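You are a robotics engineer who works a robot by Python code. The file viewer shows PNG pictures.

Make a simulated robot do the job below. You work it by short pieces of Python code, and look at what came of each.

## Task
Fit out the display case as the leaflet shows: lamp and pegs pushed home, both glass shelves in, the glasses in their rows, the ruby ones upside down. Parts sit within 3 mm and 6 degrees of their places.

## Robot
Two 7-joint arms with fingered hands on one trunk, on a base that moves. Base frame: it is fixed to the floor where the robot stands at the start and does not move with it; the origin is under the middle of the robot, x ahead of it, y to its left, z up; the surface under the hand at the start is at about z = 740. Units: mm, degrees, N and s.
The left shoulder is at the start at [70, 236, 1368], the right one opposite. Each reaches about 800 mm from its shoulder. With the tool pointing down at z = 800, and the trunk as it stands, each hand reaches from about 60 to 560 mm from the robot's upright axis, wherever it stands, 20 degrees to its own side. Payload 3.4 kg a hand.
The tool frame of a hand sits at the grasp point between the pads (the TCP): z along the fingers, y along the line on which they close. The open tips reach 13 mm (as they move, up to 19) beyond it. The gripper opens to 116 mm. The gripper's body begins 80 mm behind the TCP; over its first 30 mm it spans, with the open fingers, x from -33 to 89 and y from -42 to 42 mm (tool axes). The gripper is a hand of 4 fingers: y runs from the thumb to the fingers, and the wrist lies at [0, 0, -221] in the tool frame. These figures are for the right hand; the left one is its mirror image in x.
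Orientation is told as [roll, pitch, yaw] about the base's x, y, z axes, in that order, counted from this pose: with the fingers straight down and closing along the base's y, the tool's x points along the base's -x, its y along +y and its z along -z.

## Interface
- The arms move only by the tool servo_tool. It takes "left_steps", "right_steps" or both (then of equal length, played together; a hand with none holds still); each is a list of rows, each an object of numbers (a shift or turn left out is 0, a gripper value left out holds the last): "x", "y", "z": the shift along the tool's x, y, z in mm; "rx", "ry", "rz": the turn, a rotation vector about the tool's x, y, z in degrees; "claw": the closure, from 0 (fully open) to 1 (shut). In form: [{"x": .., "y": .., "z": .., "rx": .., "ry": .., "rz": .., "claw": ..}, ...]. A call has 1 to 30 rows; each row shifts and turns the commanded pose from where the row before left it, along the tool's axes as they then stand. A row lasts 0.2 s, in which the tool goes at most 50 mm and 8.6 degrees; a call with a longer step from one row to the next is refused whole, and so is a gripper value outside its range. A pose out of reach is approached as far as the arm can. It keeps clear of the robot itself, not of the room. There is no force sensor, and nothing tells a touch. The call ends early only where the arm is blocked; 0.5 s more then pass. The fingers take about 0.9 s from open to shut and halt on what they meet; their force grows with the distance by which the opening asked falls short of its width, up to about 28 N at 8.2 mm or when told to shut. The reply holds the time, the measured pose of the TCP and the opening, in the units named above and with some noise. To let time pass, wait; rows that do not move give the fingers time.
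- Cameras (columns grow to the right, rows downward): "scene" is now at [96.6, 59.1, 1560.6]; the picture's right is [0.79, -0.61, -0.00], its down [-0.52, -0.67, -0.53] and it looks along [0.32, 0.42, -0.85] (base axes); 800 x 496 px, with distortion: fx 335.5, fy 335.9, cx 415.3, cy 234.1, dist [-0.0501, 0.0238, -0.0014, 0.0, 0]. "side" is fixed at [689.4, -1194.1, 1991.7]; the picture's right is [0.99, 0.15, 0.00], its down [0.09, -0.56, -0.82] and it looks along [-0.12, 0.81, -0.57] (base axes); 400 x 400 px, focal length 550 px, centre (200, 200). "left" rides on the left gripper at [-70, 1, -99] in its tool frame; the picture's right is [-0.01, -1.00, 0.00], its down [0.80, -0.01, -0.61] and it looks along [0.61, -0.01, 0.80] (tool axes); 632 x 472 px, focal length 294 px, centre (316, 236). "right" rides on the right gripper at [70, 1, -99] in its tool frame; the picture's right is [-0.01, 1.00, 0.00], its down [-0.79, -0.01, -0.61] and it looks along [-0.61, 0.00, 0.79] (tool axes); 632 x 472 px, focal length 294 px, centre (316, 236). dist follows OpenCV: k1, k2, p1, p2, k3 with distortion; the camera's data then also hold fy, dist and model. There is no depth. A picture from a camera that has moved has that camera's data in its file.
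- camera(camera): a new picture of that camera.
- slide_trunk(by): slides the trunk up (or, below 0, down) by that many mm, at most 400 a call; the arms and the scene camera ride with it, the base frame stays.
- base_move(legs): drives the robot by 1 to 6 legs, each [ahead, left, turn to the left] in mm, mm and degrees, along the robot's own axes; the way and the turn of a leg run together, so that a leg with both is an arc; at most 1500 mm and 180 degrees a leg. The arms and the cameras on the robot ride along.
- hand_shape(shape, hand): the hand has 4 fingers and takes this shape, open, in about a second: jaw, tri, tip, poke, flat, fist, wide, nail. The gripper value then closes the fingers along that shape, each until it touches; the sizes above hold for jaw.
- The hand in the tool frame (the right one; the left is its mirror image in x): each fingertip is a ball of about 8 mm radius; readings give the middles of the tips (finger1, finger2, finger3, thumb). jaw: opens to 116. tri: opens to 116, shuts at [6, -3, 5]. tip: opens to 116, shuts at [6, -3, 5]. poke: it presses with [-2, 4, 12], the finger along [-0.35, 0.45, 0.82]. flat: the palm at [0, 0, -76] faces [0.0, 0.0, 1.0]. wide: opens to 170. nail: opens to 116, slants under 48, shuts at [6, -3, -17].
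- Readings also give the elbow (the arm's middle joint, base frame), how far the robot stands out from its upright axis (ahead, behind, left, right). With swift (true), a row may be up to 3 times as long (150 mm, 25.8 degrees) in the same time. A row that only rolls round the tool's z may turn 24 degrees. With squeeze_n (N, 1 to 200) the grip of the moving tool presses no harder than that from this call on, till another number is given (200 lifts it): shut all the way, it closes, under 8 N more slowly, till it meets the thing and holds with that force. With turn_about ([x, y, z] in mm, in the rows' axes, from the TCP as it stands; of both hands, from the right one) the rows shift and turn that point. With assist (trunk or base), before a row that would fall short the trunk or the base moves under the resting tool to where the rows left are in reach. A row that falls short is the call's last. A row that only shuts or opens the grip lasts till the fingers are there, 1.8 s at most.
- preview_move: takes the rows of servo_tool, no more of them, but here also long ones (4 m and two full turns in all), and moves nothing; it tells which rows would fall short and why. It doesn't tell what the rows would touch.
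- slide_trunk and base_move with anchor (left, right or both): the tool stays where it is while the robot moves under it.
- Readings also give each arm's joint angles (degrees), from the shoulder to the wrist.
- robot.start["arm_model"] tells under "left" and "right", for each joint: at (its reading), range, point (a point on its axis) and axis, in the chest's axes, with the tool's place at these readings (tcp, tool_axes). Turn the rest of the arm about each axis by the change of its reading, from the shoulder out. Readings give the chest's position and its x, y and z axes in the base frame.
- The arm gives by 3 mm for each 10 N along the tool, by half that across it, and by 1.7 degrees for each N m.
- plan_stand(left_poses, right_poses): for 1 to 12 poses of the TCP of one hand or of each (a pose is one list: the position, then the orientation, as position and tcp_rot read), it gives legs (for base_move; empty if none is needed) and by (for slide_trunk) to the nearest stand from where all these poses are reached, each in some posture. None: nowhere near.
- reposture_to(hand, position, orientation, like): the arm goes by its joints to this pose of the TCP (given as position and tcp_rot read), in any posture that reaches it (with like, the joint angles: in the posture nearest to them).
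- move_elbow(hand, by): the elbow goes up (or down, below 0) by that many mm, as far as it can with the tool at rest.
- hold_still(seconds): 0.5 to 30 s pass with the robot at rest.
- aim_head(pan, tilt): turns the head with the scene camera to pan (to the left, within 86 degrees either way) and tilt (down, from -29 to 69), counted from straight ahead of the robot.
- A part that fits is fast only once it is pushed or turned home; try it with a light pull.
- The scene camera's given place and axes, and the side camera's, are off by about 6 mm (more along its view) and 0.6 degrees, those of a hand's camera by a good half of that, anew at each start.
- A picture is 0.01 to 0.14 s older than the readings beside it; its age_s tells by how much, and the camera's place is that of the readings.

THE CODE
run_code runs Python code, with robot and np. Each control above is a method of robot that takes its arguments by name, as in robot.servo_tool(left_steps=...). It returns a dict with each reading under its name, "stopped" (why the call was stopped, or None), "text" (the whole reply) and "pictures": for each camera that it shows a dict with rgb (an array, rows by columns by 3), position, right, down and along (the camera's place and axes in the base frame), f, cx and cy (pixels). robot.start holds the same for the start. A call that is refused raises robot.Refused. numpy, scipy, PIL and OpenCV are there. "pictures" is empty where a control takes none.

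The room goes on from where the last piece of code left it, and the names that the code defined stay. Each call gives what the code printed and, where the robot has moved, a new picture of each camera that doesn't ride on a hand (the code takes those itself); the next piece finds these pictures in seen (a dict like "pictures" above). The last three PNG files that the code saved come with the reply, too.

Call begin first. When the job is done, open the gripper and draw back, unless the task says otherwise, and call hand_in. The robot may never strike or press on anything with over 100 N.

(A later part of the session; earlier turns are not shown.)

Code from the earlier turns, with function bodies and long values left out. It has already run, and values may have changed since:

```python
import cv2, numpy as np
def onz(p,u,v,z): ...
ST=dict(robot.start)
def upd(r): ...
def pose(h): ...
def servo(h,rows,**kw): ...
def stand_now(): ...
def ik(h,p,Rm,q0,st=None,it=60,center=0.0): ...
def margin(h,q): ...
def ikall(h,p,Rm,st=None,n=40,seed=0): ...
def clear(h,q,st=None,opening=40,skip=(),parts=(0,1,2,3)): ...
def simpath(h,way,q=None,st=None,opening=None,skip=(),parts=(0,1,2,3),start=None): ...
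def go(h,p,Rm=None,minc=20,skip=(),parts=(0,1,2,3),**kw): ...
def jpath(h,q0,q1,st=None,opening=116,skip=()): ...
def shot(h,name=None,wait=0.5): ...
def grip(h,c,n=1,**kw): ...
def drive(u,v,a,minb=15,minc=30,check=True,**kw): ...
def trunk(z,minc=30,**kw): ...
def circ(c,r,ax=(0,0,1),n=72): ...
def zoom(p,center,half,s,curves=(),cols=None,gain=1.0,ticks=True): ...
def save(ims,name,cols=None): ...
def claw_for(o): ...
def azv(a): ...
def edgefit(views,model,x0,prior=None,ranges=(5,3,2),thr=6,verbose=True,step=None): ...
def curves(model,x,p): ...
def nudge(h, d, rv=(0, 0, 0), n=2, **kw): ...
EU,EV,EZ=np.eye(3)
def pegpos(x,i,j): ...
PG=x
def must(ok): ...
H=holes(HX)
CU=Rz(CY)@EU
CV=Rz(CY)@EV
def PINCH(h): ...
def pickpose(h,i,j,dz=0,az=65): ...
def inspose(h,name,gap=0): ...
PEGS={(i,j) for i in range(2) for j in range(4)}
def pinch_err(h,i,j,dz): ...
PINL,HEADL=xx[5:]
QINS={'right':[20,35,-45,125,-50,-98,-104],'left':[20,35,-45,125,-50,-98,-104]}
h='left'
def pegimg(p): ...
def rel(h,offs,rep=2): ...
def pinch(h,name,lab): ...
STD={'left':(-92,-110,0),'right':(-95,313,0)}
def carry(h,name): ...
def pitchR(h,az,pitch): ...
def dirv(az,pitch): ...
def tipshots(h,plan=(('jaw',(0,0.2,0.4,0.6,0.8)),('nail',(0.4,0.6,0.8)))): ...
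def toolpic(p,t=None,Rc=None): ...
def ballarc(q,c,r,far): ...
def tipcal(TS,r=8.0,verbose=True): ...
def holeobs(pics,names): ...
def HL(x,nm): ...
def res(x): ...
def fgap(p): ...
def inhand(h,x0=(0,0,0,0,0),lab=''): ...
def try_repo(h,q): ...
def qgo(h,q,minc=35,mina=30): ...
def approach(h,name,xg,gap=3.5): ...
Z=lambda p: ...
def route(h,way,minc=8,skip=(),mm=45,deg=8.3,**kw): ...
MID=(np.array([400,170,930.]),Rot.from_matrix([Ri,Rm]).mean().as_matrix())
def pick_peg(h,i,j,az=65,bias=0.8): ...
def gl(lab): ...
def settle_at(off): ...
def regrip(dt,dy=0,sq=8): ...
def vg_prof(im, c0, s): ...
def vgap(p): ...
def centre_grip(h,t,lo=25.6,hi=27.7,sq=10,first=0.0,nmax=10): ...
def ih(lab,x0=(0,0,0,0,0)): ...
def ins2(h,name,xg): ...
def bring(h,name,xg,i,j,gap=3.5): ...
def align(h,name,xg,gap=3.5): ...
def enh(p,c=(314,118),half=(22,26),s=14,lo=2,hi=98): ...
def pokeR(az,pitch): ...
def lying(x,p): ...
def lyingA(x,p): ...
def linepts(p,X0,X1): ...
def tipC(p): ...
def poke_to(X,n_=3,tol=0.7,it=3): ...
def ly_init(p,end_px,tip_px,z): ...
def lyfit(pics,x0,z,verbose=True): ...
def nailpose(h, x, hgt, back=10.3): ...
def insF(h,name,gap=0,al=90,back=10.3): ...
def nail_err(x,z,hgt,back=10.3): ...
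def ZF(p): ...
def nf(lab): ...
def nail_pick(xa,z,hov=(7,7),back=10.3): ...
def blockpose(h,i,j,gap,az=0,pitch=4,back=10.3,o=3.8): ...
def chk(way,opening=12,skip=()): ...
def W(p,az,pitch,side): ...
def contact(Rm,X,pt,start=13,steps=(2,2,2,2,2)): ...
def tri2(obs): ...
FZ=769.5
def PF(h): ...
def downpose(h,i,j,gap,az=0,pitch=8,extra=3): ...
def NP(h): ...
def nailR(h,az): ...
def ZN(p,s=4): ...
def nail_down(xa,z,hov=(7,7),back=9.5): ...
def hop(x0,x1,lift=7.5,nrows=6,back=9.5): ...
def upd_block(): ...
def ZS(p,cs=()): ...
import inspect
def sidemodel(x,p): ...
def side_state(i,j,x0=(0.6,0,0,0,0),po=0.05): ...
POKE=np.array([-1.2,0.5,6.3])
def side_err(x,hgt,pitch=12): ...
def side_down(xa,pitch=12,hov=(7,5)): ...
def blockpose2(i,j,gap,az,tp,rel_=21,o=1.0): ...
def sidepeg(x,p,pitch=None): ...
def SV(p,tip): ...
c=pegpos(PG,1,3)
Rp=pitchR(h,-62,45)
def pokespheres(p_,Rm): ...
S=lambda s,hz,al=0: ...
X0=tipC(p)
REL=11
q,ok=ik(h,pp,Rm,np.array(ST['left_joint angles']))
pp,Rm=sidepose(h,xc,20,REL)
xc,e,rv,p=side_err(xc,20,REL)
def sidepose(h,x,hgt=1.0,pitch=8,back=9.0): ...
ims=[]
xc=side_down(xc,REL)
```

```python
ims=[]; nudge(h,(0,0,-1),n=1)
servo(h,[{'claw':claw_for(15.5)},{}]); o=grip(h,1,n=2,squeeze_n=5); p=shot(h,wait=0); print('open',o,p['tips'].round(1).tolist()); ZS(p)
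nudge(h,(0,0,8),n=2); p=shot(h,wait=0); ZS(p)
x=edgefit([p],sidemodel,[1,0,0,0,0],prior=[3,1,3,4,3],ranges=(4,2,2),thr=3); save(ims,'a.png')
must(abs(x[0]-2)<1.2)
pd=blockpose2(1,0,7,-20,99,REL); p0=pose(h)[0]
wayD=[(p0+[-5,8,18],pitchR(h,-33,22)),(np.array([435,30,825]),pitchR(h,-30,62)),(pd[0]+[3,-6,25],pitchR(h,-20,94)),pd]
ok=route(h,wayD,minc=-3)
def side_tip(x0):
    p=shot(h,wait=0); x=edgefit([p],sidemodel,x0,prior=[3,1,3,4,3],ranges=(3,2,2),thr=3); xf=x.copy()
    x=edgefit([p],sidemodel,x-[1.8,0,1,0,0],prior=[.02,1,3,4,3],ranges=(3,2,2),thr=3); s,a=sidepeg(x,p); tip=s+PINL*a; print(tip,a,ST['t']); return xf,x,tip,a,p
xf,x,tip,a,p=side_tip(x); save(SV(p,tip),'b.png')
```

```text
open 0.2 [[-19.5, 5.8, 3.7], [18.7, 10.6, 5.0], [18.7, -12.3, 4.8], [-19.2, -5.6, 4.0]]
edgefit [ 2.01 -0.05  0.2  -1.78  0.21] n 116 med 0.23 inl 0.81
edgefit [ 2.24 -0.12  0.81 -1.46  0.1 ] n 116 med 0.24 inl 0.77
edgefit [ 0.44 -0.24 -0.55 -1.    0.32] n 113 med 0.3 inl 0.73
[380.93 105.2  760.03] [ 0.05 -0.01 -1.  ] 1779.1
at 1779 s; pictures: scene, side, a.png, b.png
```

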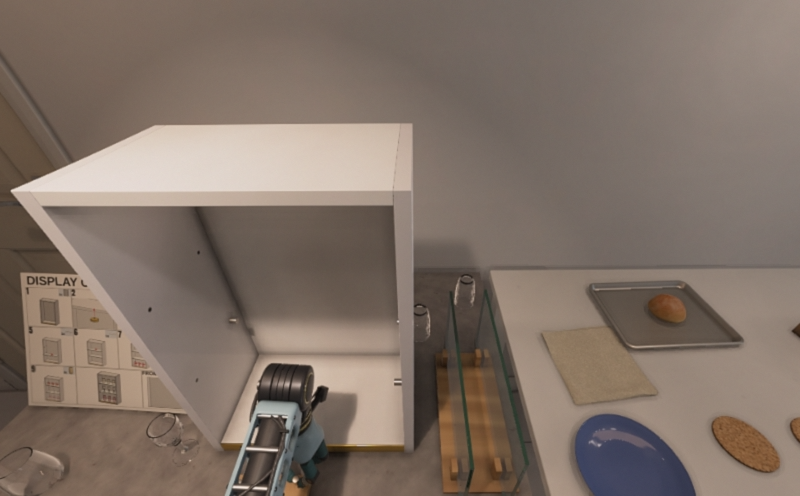

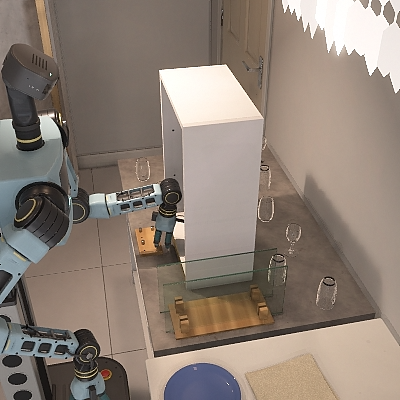

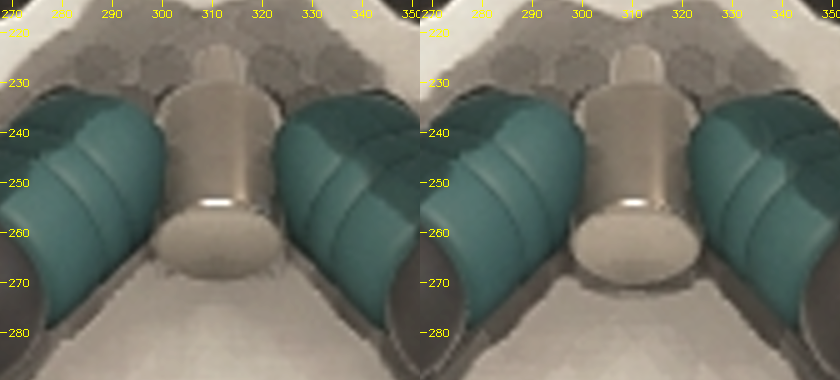

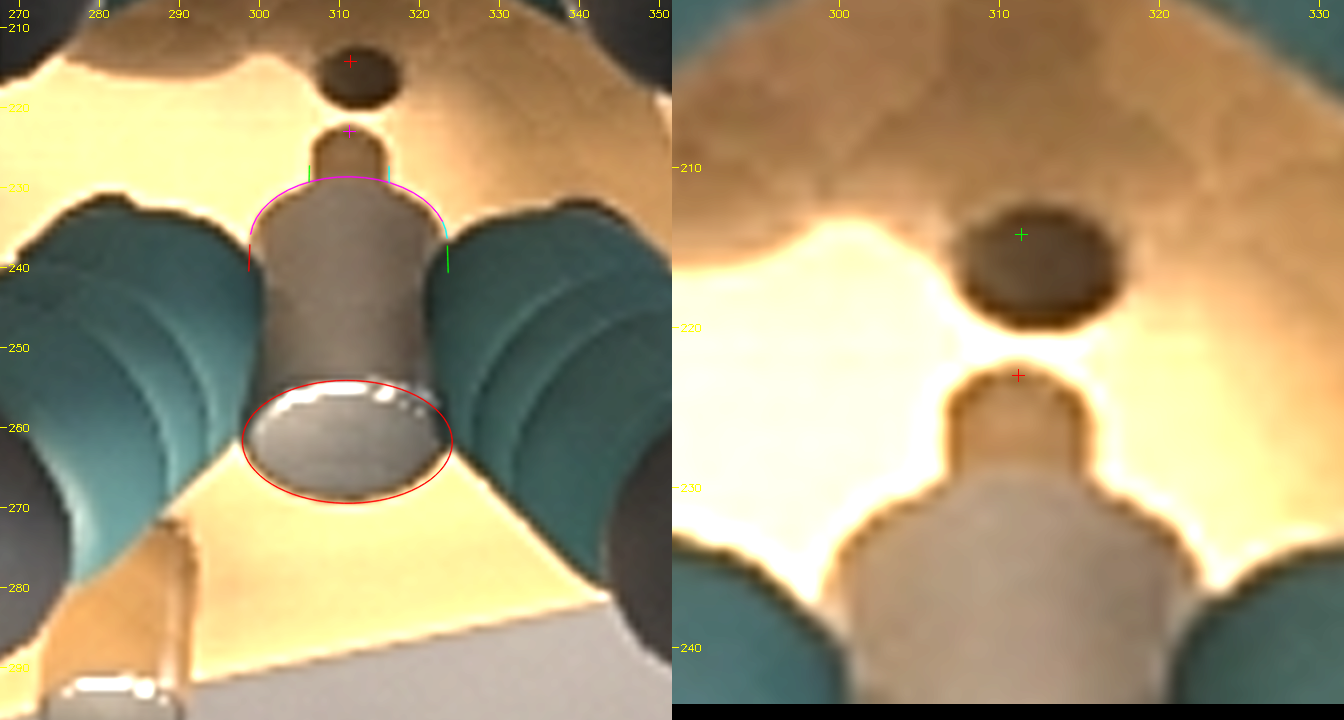

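```python
Y=onz(p,312.4,216.2,753.5); e=Y-tip; print(Y,e)
nudge(h,e+[0,0,1.6],n=2); xf,x,tip,a,p=side_tip(xf); save(SV(p,tip),'b.png')
```

```text
[379.42 105.14 753.5 ] [-1.51 -0.06 -6.53]
edgefit [ 2.34 -0.11  0.9  -1.44  0.03] n 116 med 0.24 inl 0.76
edgefit [ 0.54 -0.26 -0.48 -1.1   0.41] n 115 med 0.26 inl 0.79
[379.36 103.65 754.71] [ 0.05 -0.01 -1.  ] 1779.8
at 1780 s; pictures: scene, side, b.png
```

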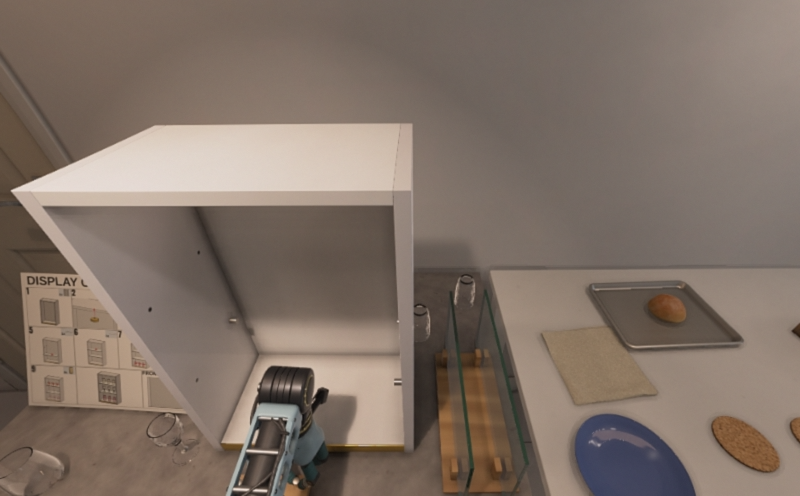

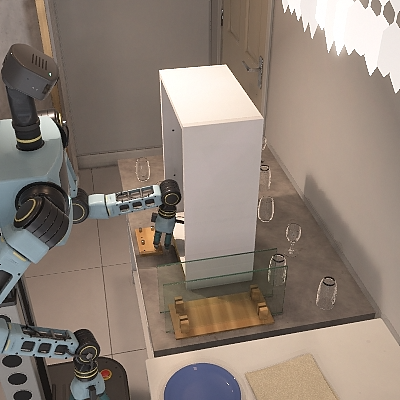

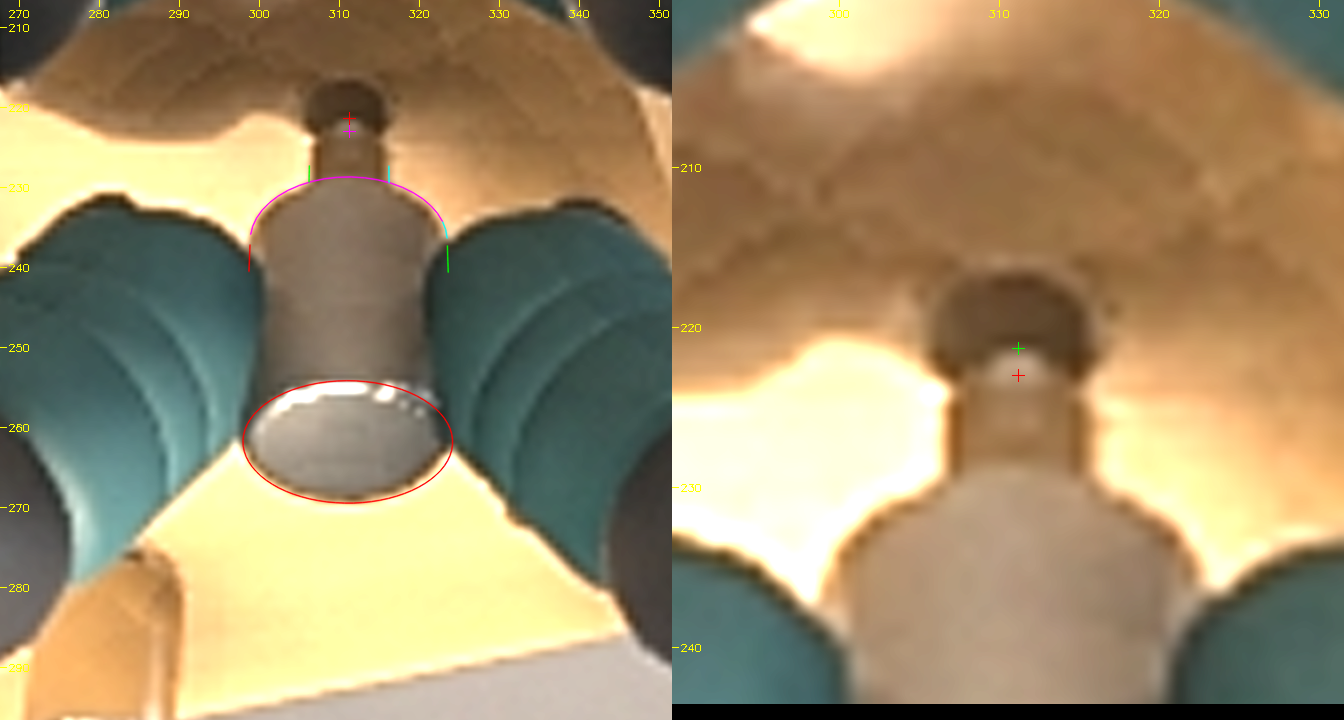

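```python
nudge(h,(0.3,0,-7.2),n=4); xf,x,tip,a,p=side_tip(xf); ims=SV(p,tip)[:1]
save(ims,'b.png'); must(tip[2]<749.3)
grip(h,claw_for(20),n=3,squeeze_n=200)
nudge(h,(0,0,25),n=4); p=shot(h); c=pegpos(PG,1,0)
ims.append(zoom(p,c+[0,0,760],(42,45),8,[circ(c+[0,0,768.2],5.9)],gain=1.2)); save(ims,'b.png')
PEGS.add((1,0)); upd_block(); print(PEGS)
```

```text
edgefit [ 1.94 -0.18  0.63 -1.13  1.18] n 112 med 0.27 inl 0.78
edgefit [ 0.14 -0.36 -0.79 -0.54  1.54] n 107 med 0.29 inl 0.78
[378.   105.48 749.91] [ 0.05  0.01 -1.  ] 1781.1
Traceback (most recent call last):
  File "code273", line 2, in <module>
    save(ims,'b.png'); must(tip[2]<749.3)
                       ~~~~^^^^^^^^^^^^^^
  File "code97", line 4, in must
    if not ok: raise Abort('step not done')
               ^^^^^^^^^^^^^^^^^^^^^^^^^^^^
Abort: step not done
at 1781 s; pictures: scene, side, b.png
```

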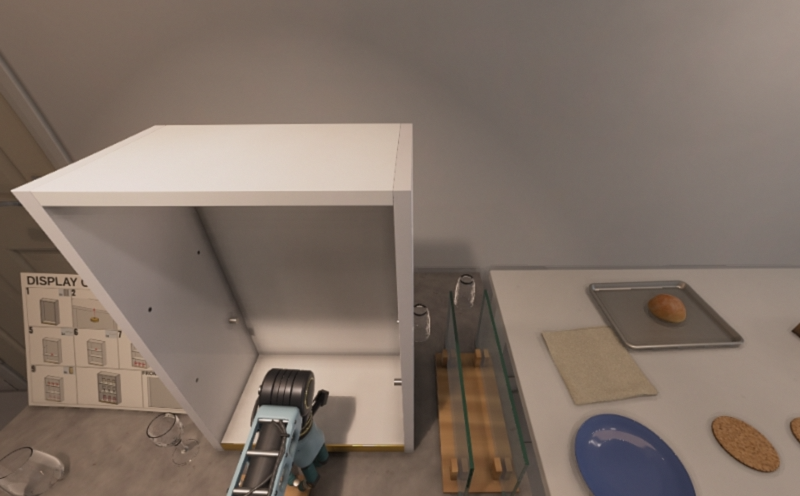

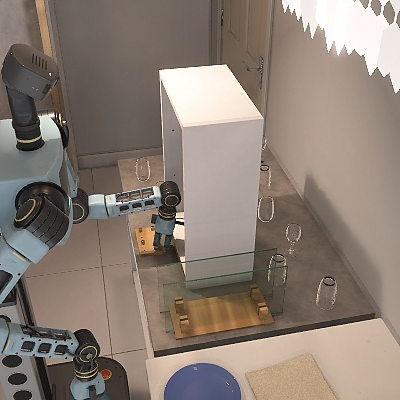

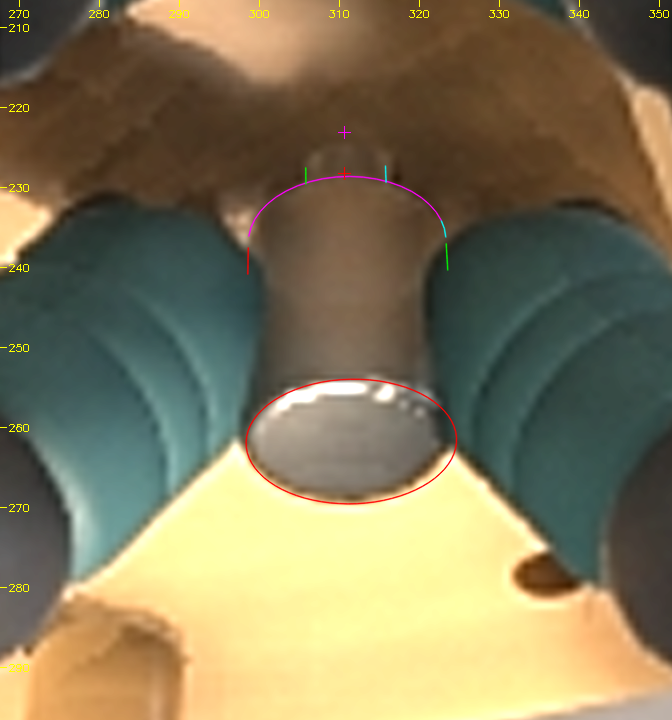

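```python
nudge(h,(0.3,0,-2.5),n=2); xf,x,tip,a,p=side_tip(xf); ims=SV(p,tip)[:1]
save(ims,'b.png'); must(tip[2]<748.8)
grip(h,claw_for(20),n=3,squeeze_n=200)
nudge(h,(0,0,25),n=4); p=shot(h); c=pegpos(PG,1,0)
ims.append(zoom(p,c+[0,0,760],(42,45),8,[circ(c+[0,0,768.2],5.9)],gain=1.2)); save(ims,'b.png')
PEGS.add((1,0)); upd_block(); print(PEGS)
```

```text
edgefit [ 1.38 -0.19  0.24 -1.33  1.32] n 112 med 0.25 inl 0.79
edgefit [-0.42 -0.31 -1.13 -1.2   1.77] n 105 med 0.27 inl 0.85
[381.23 104.33 747.87] [ 0.06  0.01 -1.  ] 1781.7
{(0, 1), (1, 1), (0, 3), (1, 0), (1, 3)}
at 1785 s; pictures: scene, side, b.png
```

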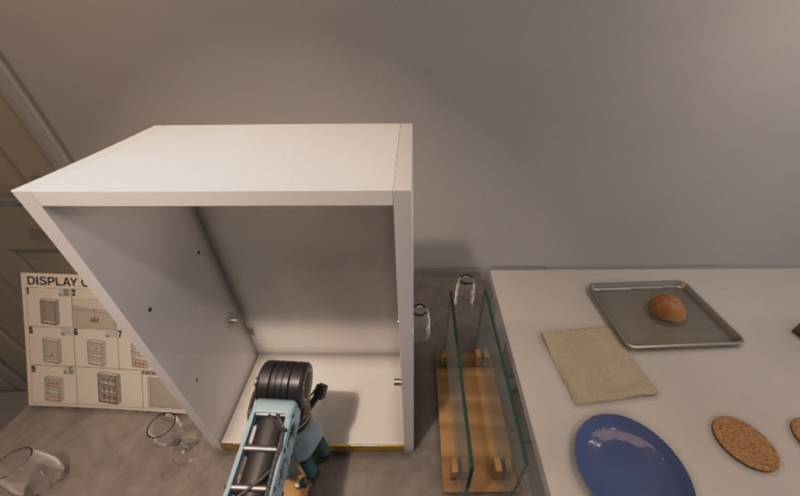

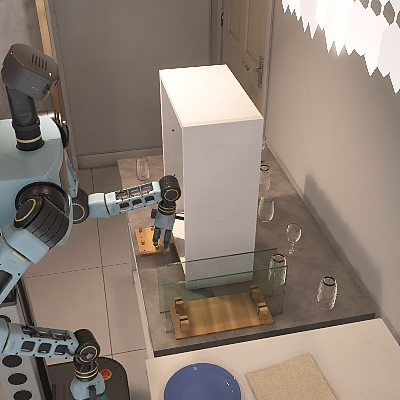

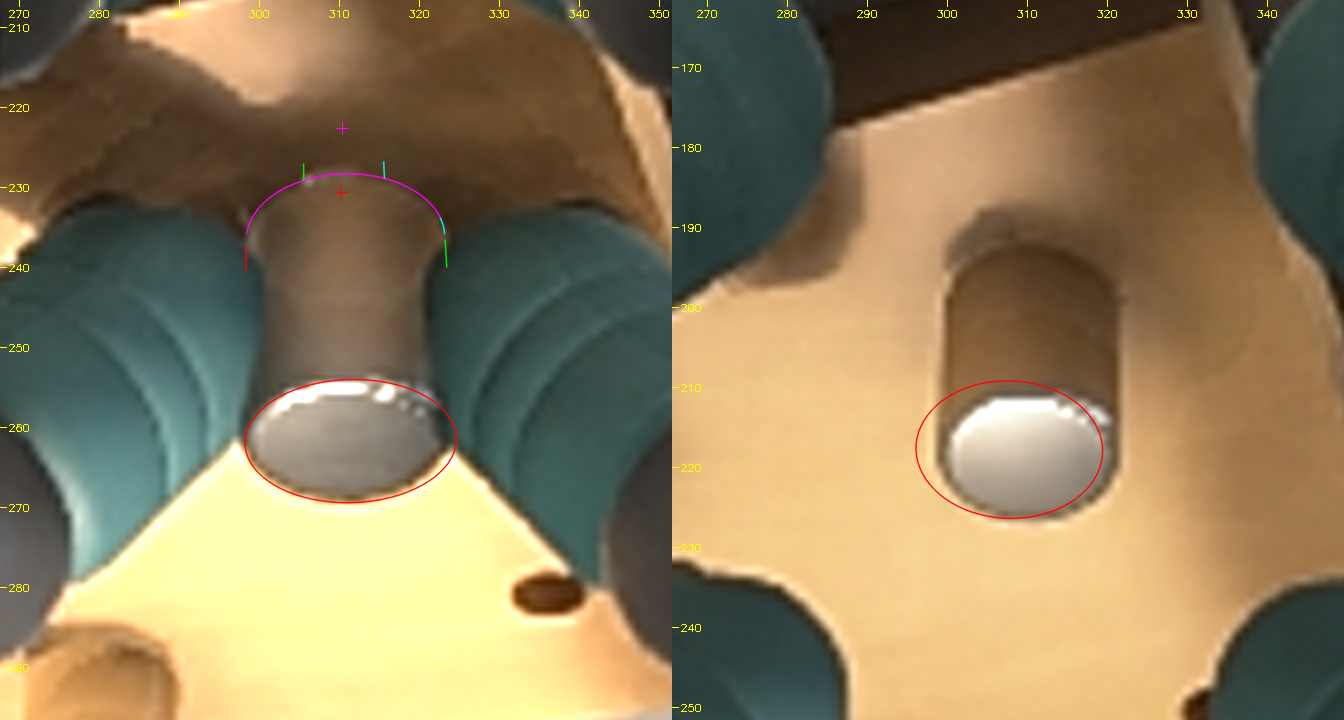

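```python
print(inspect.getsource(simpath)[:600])
st=(*STD['left'],1150)
def plan_peg(h,name,i,j,st,q0,az=50,mid=None):
    mid=mid or MID
    pp,Rm=pickpose(h,i,j,90,az); pi_,Ri=inspose(h,name,55); pf,_=inspose(h,name,0)
    way=[(pp,Rm),mid]
    if name[1]=='B' or name[2]=='U': way.append((np.array([440,pi_[1],pi_[2]]),Ri))
    way+=[(pi_-15*CU,Ri),(pf,Ri)]
    s=pickpose(h,i,j,0,az); q,ok=ik(h,*s,q0,st); print('start',ok,np.round(q),clear(h,q,st,22,skip=('block','bp%d%d'%(i,j))))
    for w in way:
        ok,c,q,mm=simpath(h,[w],q=q,st=st,start=s,opening=12,skip=('block','bp%d%d'%(i,j))); s=w; print(' ',ok,c,np.round(q),round(mm))
pp,Rm=pickpose(h,1,3,0,50)
for q in ikall(h,pp,Rm,st,n=30)[:8]: print(np.round(q),round(margin(h,q)))
qi,ok=ik(h,*inspose(h,'LFL',55),QINS[h],st); print('ins',np.round(qi))
ok,c,q,mm=simpath(h,[MID,pickpose(h,1,3,90,50),pickpose(h,1,3,0,50)],q=qi,st=st,start=inspose(h,'LFL',55),skip=('block','bp13')); print(ok,c,np.round(q),mm); QP50=q
plan_peg(h,'LFL',1,3,st,QP50)
```

```text
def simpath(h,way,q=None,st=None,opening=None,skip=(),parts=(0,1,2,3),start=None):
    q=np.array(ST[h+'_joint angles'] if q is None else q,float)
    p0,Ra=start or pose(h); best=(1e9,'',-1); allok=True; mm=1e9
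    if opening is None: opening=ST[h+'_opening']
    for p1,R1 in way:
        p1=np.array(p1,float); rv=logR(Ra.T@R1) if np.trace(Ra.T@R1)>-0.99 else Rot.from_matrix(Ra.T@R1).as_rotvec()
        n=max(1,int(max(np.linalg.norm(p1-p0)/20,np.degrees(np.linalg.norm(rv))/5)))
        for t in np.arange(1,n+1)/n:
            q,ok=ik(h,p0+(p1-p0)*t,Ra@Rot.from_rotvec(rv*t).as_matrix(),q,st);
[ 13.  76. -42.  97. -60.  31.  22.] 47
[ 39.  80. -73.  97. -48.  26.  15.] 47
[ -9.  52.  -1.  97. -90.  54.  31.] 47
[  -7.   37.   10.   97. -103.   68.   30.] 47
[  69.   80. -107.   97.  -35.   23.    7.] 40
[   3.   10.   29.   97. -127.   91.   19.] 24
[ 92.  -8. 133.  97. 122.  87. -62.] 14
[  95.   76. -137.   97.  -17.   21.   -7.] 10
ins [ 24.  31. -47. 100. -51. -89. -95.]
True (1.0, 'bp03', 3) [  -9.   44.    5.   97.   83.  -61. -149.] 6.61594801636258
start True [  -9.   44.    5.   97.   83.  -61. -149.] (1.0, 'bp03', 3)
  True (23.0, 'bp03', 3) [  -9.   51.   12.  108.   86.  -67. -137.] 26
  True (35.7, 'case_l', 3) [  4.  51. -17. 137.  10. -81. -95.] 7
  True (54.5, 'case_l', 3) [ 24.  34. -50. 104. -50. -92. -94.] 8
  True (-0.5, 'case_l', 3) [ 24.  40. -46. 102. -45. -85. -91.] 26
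at 1785 s; pictures: none, as the robot has not moved
```

```python
must(go(h,np.array([330,130,900.]),pitchR(h,-20,60),minc=5,quiet=True))
must(drive(-200,-110,0,minc=10)); must(trunk(1150,minc=10)); print(stand_now(),pose(h)[0],ST['left_joint angles'])
q,ok=ik(h,*pickpose(h,0,3,130,50),QP50,st); print(np.round(q))
print(jpath(h,np.array(ST['left_joint angles'],float),q,opening=22))
```

```text
NOT MOVED: left hand would fall short: row 1 (row 1: joint 4 at its end (1 is at the shoulder); short by 8.0 mm and 2.0 degrees; the last pose is in reach with the trunk moved by 50.0 mm; with assist the robot looks for a place from which the rows are in reach)
Traceback (most recent call last):
  File "code276", line 1, in <module>
    must(go(h,np.array([330,130,900.]),pitchR(h,-20,60),minc=5,quiet=True))
    ~~~~^^^^^^^^^^^^^^^^^^^^^^^^^^^^^^^^^^^^^^^^^^^^^^^^^^^^^^^^^^^^^^^^^^^
  File "code97", line 4, in must
    if not ok: raise Abort('step not done')
               ^^^^^^^^^^^^^^^^^^^^^^^^^^^^
Abort: step not done
at 1785 s; pictures: scene, side
```

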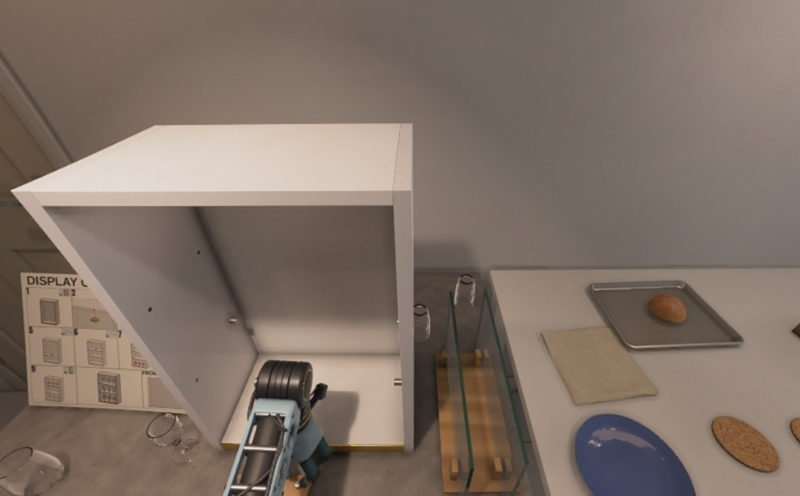

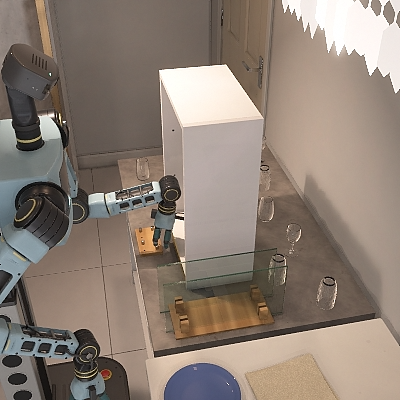

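```python
must(go(h,np.array([440,120,930.]),pitchR(h,-20,50),minc=5,quiet=True))
must(drive(-230,-110,0,minc=10)); must(trunk(1150,minc=10)); print(stand_now(),pose(h)[0],ST['left_joint angles'])
q,ok=ik(h,*pickpose(h,0,3,130,50),QP50,st); print(np.round(q))
print(jpath(h,np.array(ST['left_joint angles'],float),q,opening=22))
```

```text
base [-228.63 -106.76   -0.5 ]
chest 1149.5
(np.float64(-228.7585787673528), np.float64(-106.82149896130858), np.float64(-0.5), 1149.5) [207.02 121.65 825.7 ] [-14.1, -8.4, 11.9, 133.7, 16.5, -84.4, 58.1]
[ -24.   53.   27.  119.   91.  -68. -133.]
(105.6, 'counter', 3)
at 1792 s; pictures: scene, side
```

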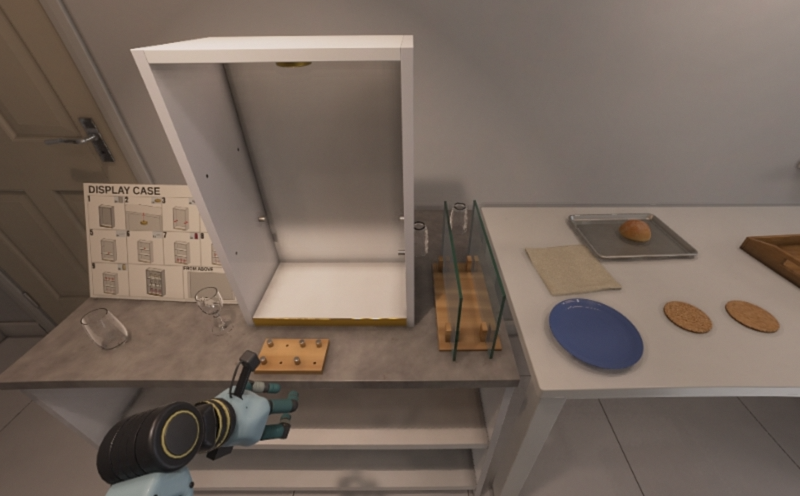

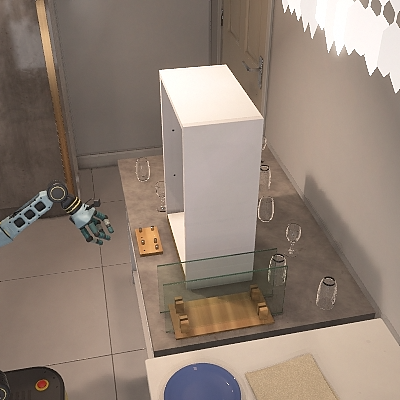

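```python
must(qgo(h,q,minc=35)); must(drive(*STD[h],minc=15)); print(stand_now())
i,j=0,3; name='LFL'; n=CV; AZ=50; t=azv(-AZ); ims=[]
grip(h,claw_for(23),squeeze_n=200)
must(go(h,*pickpose(h,i,j,90,AZ),minc=10,quiet=True)); print(ST['left_joint angles'])
must(go(h,*pickpose(h,i,j,18,AZ),mm=20,minc=5,skip=('block',),quiet=True))
e,p,x=pinch_err(h,i,j,0); print(e,x); plan_peg(h,name,i,j,tuple(stand_now()),np.array(ST['left_joint angles']))
save([p['rgb'],zoom(p,(311,158),(60,60),4,gain=1.3)],'a.png')
```

```text
q [ -22.   53.   26.  119.   90.  -69. -132.] f 1
base [ -87.58 -110.21    0.4 ]
(np.float64(-87.57792966733744), np.float64(-110.20887548279808), np.float64(0.40000000000000213), 1149.5)
[-24.0, 50.1, 22.6, 117.2, 87.6, -65.5, -136.9]
[ -1.49  -1.28 -15.98] [ 0.68  0.55 -0.54]
start True [ -22.   45.   12.  106.   85.  -59. -150.] (14.9, 'counter', 3)
  True (23.9, 'bp13', 3) [ -25.   50.   23.  117.   88.  -66. -138.] 26
  True (67.7, 'case_l', 3) [  5.  53. -19. 138.  10. -81. -93.] 6
  True (54.5, 'case_l', 3) [ 25.  34. -51. 104. -49. -93. -93.] 8
  True (-0.5, 'case_l', 3) [ 24.  41. -47. 103. -45. -86. -90.] 25
at 1801 s; pictures: scene, side, a.png
```

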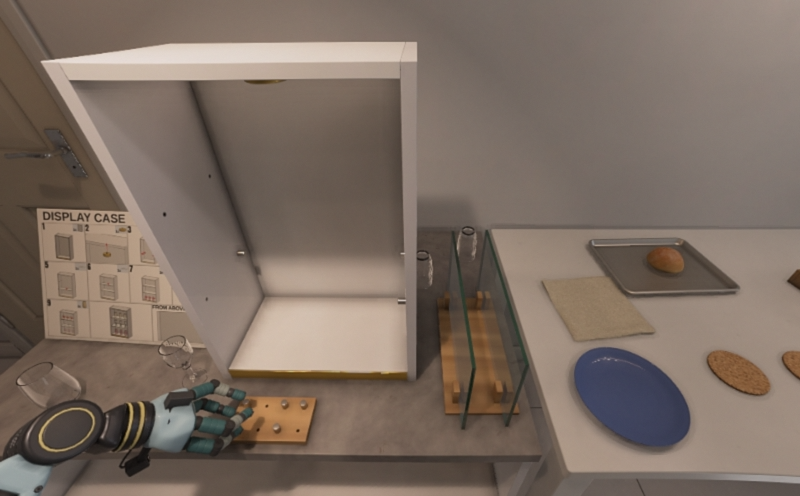

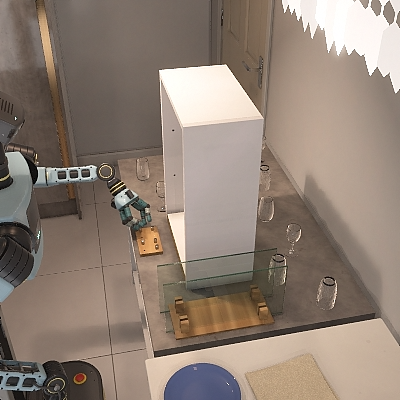

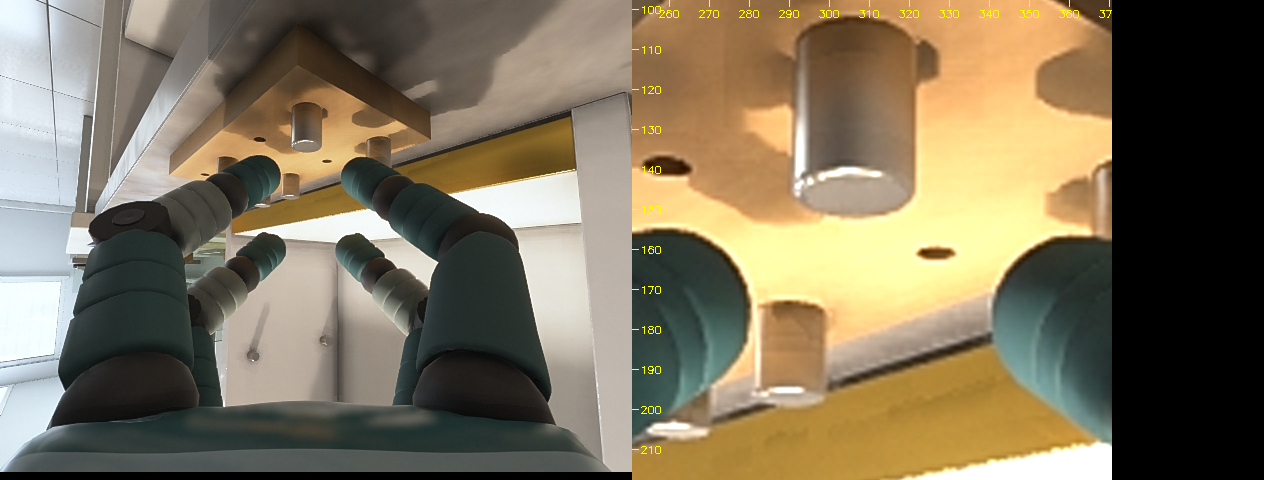

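```python
nudge(h,e+[0,0,6]-1.0*t,n=3); settle_at(1.0); ims=[]
ok=centre_grip(h,t,lo=24.8,hi=26.2,sq=10,nmax=8); print(ok)
xg,p=ih('closed'); save(ims,'a.png')
```

```text
err [0.2  0.33 0.55] [-0.26  0.69 -0.95]
 try 0 dt 0.0 pre y,n [-0.26  0.24] vgap 25.5 mid 0.0 half 11.5 open 7.7
True
   closed t 1810.7 vgap 25.9 mid -0.3 half 11.5 xg [ 0.91 -0.31 -0.47  0.88 -0.31]
at 1811 s; pictures: scene, side, a.png
```

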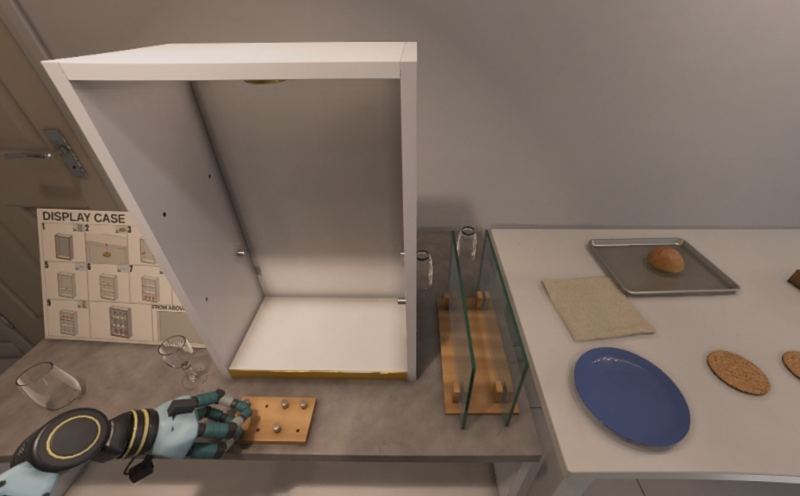

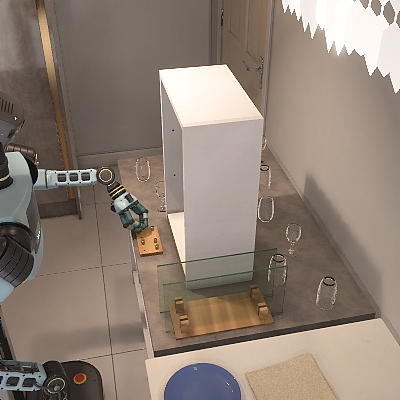

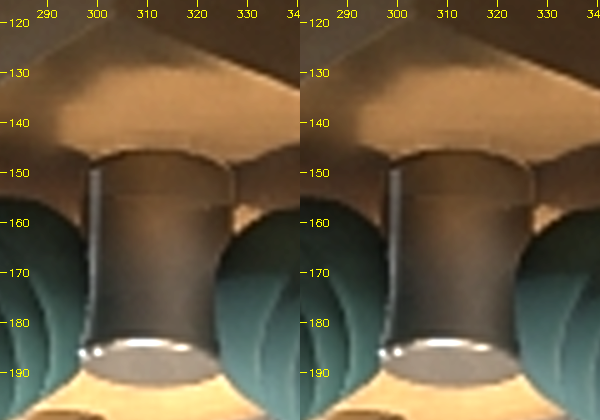

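```python
nudge(h,(0,0,13),n=4,squeeze_n=6); xg,p=ih('lifted')
rel(h,[(0,0,2),(0,0,0),(0,0,2),(0,0,0)],rep=2); xg,p=ih('after 2 s',xg); save(ims,'a.png')
```

```text
lifted t 1812.0 vgap 26.8 mid 0.9 half 12.649999999999999 xg [-0.74 -0.03 -0.85  0.69  0.13]
   after 2 s t 1813.8 vgap 27.2 mid 0.6 half 12.649999999999999 xg [-0.81 -0.01 -0.87  0.72  0.1 ]
at 1814 s; pictures: scene, side, a.png
```

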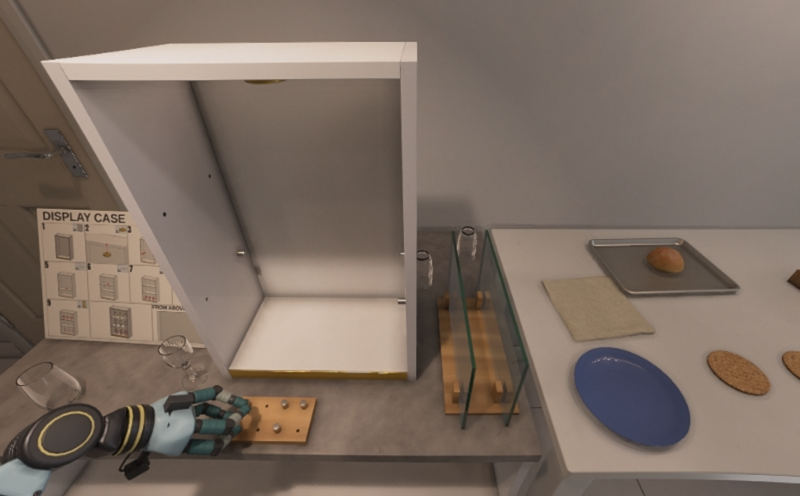

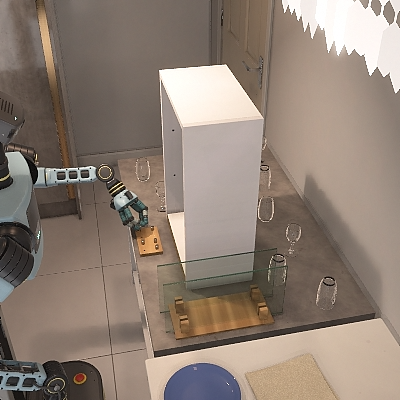

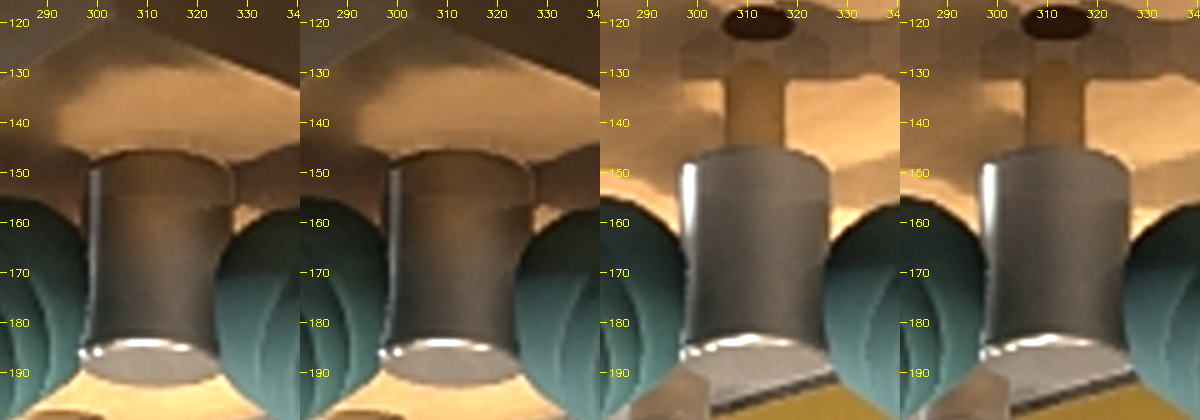

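```python
PEGS.discard((i,j)); upd_block(); ims=[]; xg[0]=-0.8
s=bring(h,name,xg,i,j); x2,p=ih('at wall',s['xg']); ims.append(enh(p)); save(ims,'a.png'); print(s['cm'])
```

```text
e(t,z,n) [ 2.06 -0.59 10.31] tilt z 0.0 xg [-0.8   0.23 -0.41  0.72 -0.03] corr z,n [ 0.38 -0.19] vgap 28.3
 e(t,z,n) [-0.59  0.13  2.22] tilt z -0.0 xg [-0.8   0.1  -0.24  0.72 -0.01] corr z,n [-0.04 -0.51] vgap 28.5
   at wall t 1819.8 vgap 28.5 mid -2.1 half 12.3 xg [ 1.04  0.39  0.34  0.18 -1.06]
[ 0.17 -0.35]
at 1820 s; pictures: scene, side, a.png
```

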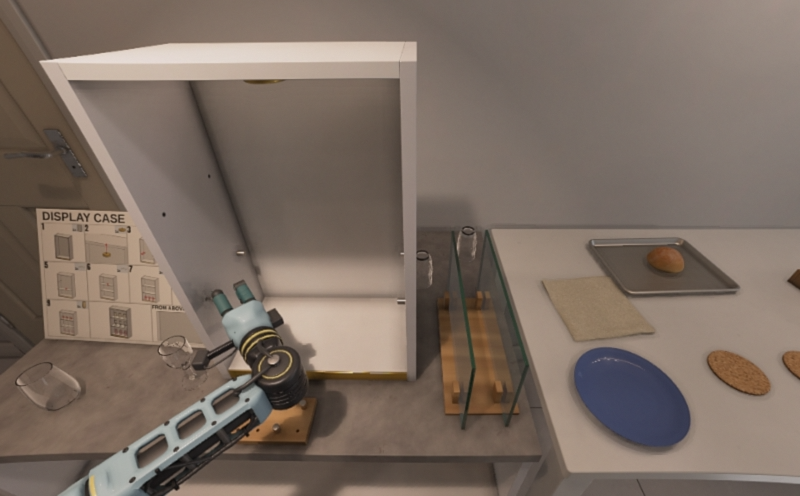

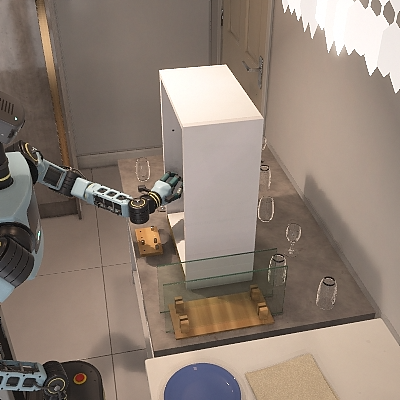

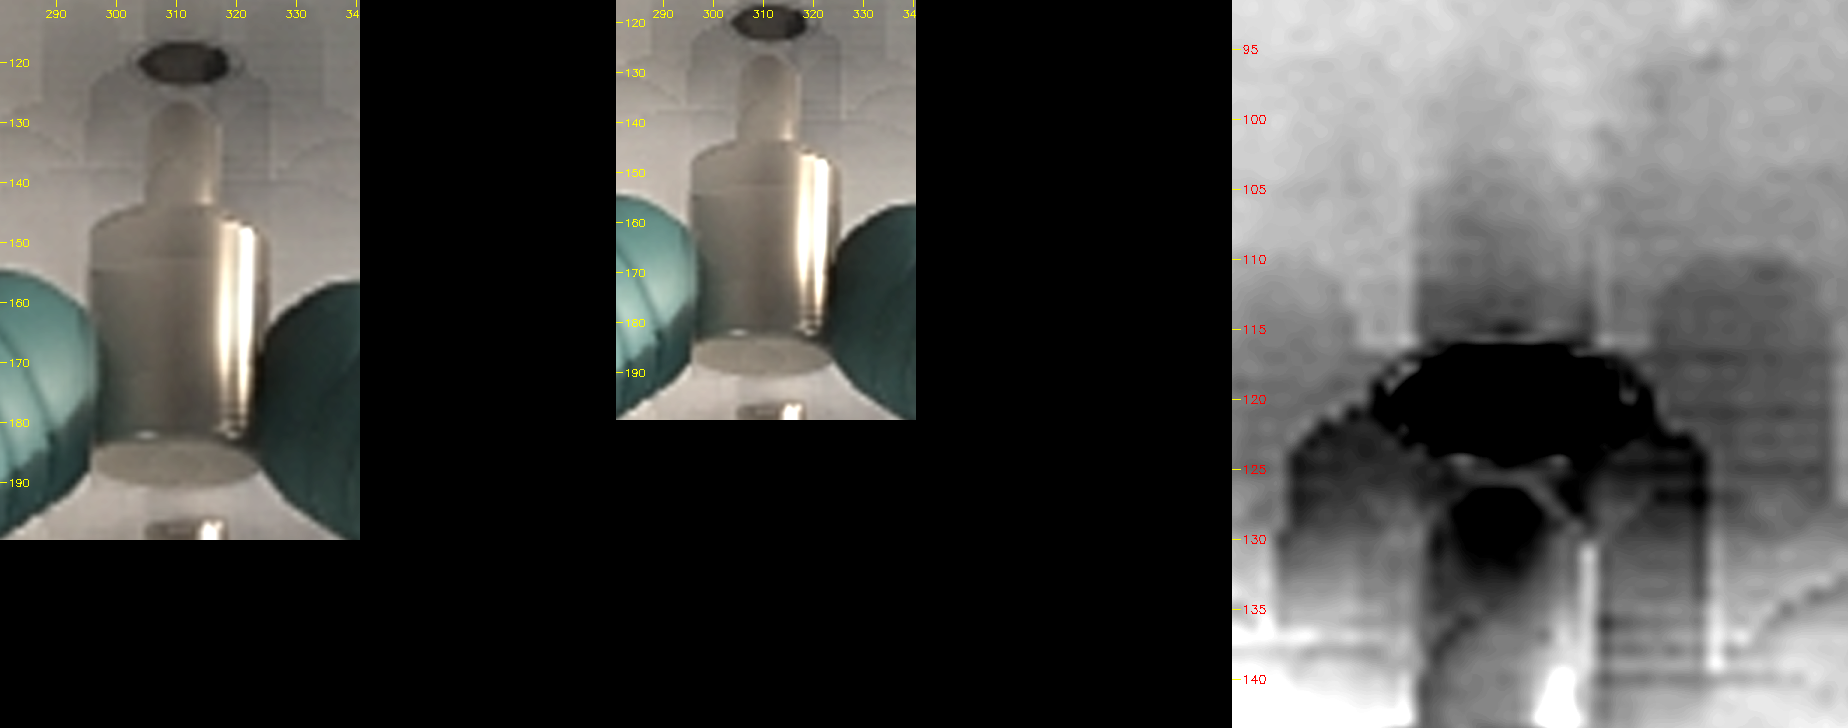

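```python
ims=[]; e=s['e']; p0,v0=pinch(h,name,'start') if False else (None,None)
def pv(p):
    pc=p['tcp']+p['R']@PINCH(h)-H[name]; return np.array([pc@CU,pc[2],pc@n])
print(pv(p))
b=e[0]*CU+e[1]*EZ
rel(h,[b,b+2.5*n,b+4.5*n,b+6.8*n,b+6.8*n],rep=1,) ; x2,p=ih('pushed',s['xg']); print(pv(p)); ims.append(zoom(p,(311,150),(30,45),8,gain=1.3)); save(ims,'a.png')
```

```text
[  1.06  -0.07 -21.8 ]
   pushed t 1821.3 vgap 25.7 mid -1.4 half 11.3 xg [ 1.59  0.7  -0.72 -1.16  0.99]
[  0.01   1.02 -15.53]
at 1821 s; pictures: scene, side, a.png
```

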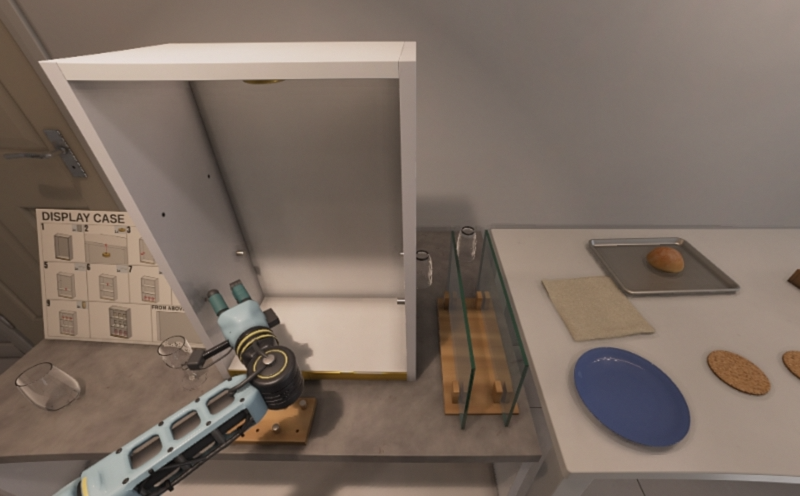

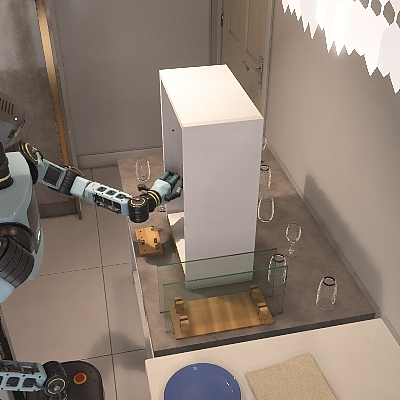

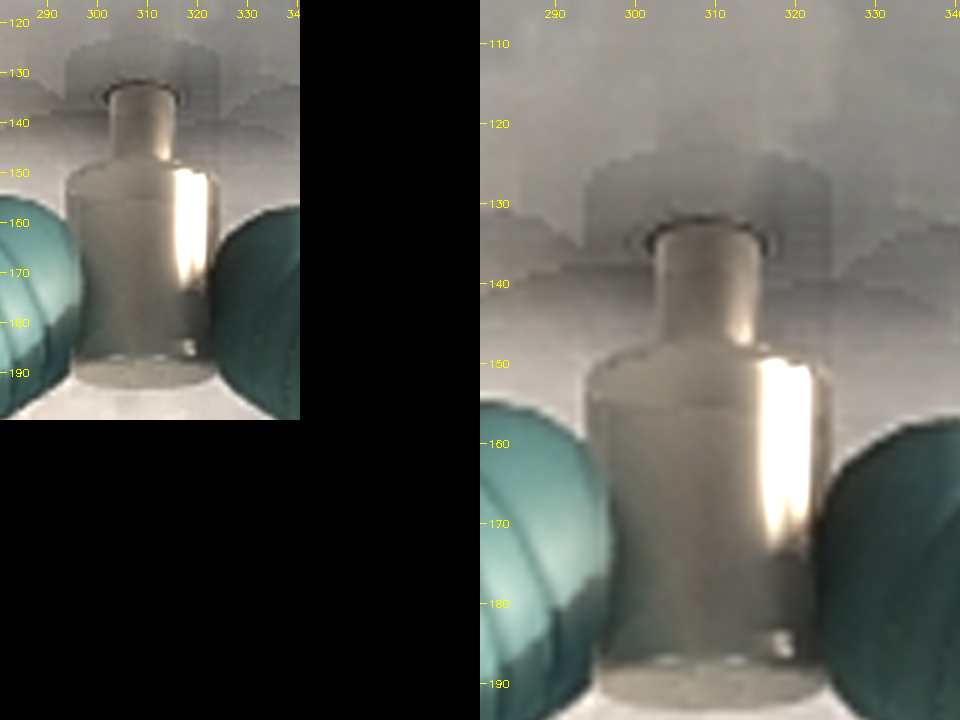

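```python
ims=[]; grip(h,1,n=2,squeeze_n=22); x2,p=ih('22N',x2); print(pv(p))
d=n+0.15*CU
rel(h,[2*d-0.5*EZ,4*d-0.5*EZ,4*d-0.5*EZ],rep=1); x2,p=ih('pushed',x2); print(pv(p)); ims.append(zoom(p,(311,150),(30,45),8,gain=1.3)); save(ims,'a.png')
```

```text
22N t 1821.9 vgap 22.0 mid -2.0 half 11.149999999999999 xg [ 4.71  1.96  0.03  3.99 -3.31]
[  0.1    0.73 -15.23]
   pushed t 1823.0 vgap 21.9 mid -3.0 half 11.149999999999999 xg [ 4.73  1.92 -0.59  3.53 -5.04]
[  0.68  -0.34 -12.44]
at 1823 s; pictures: scene, side, a.png
```

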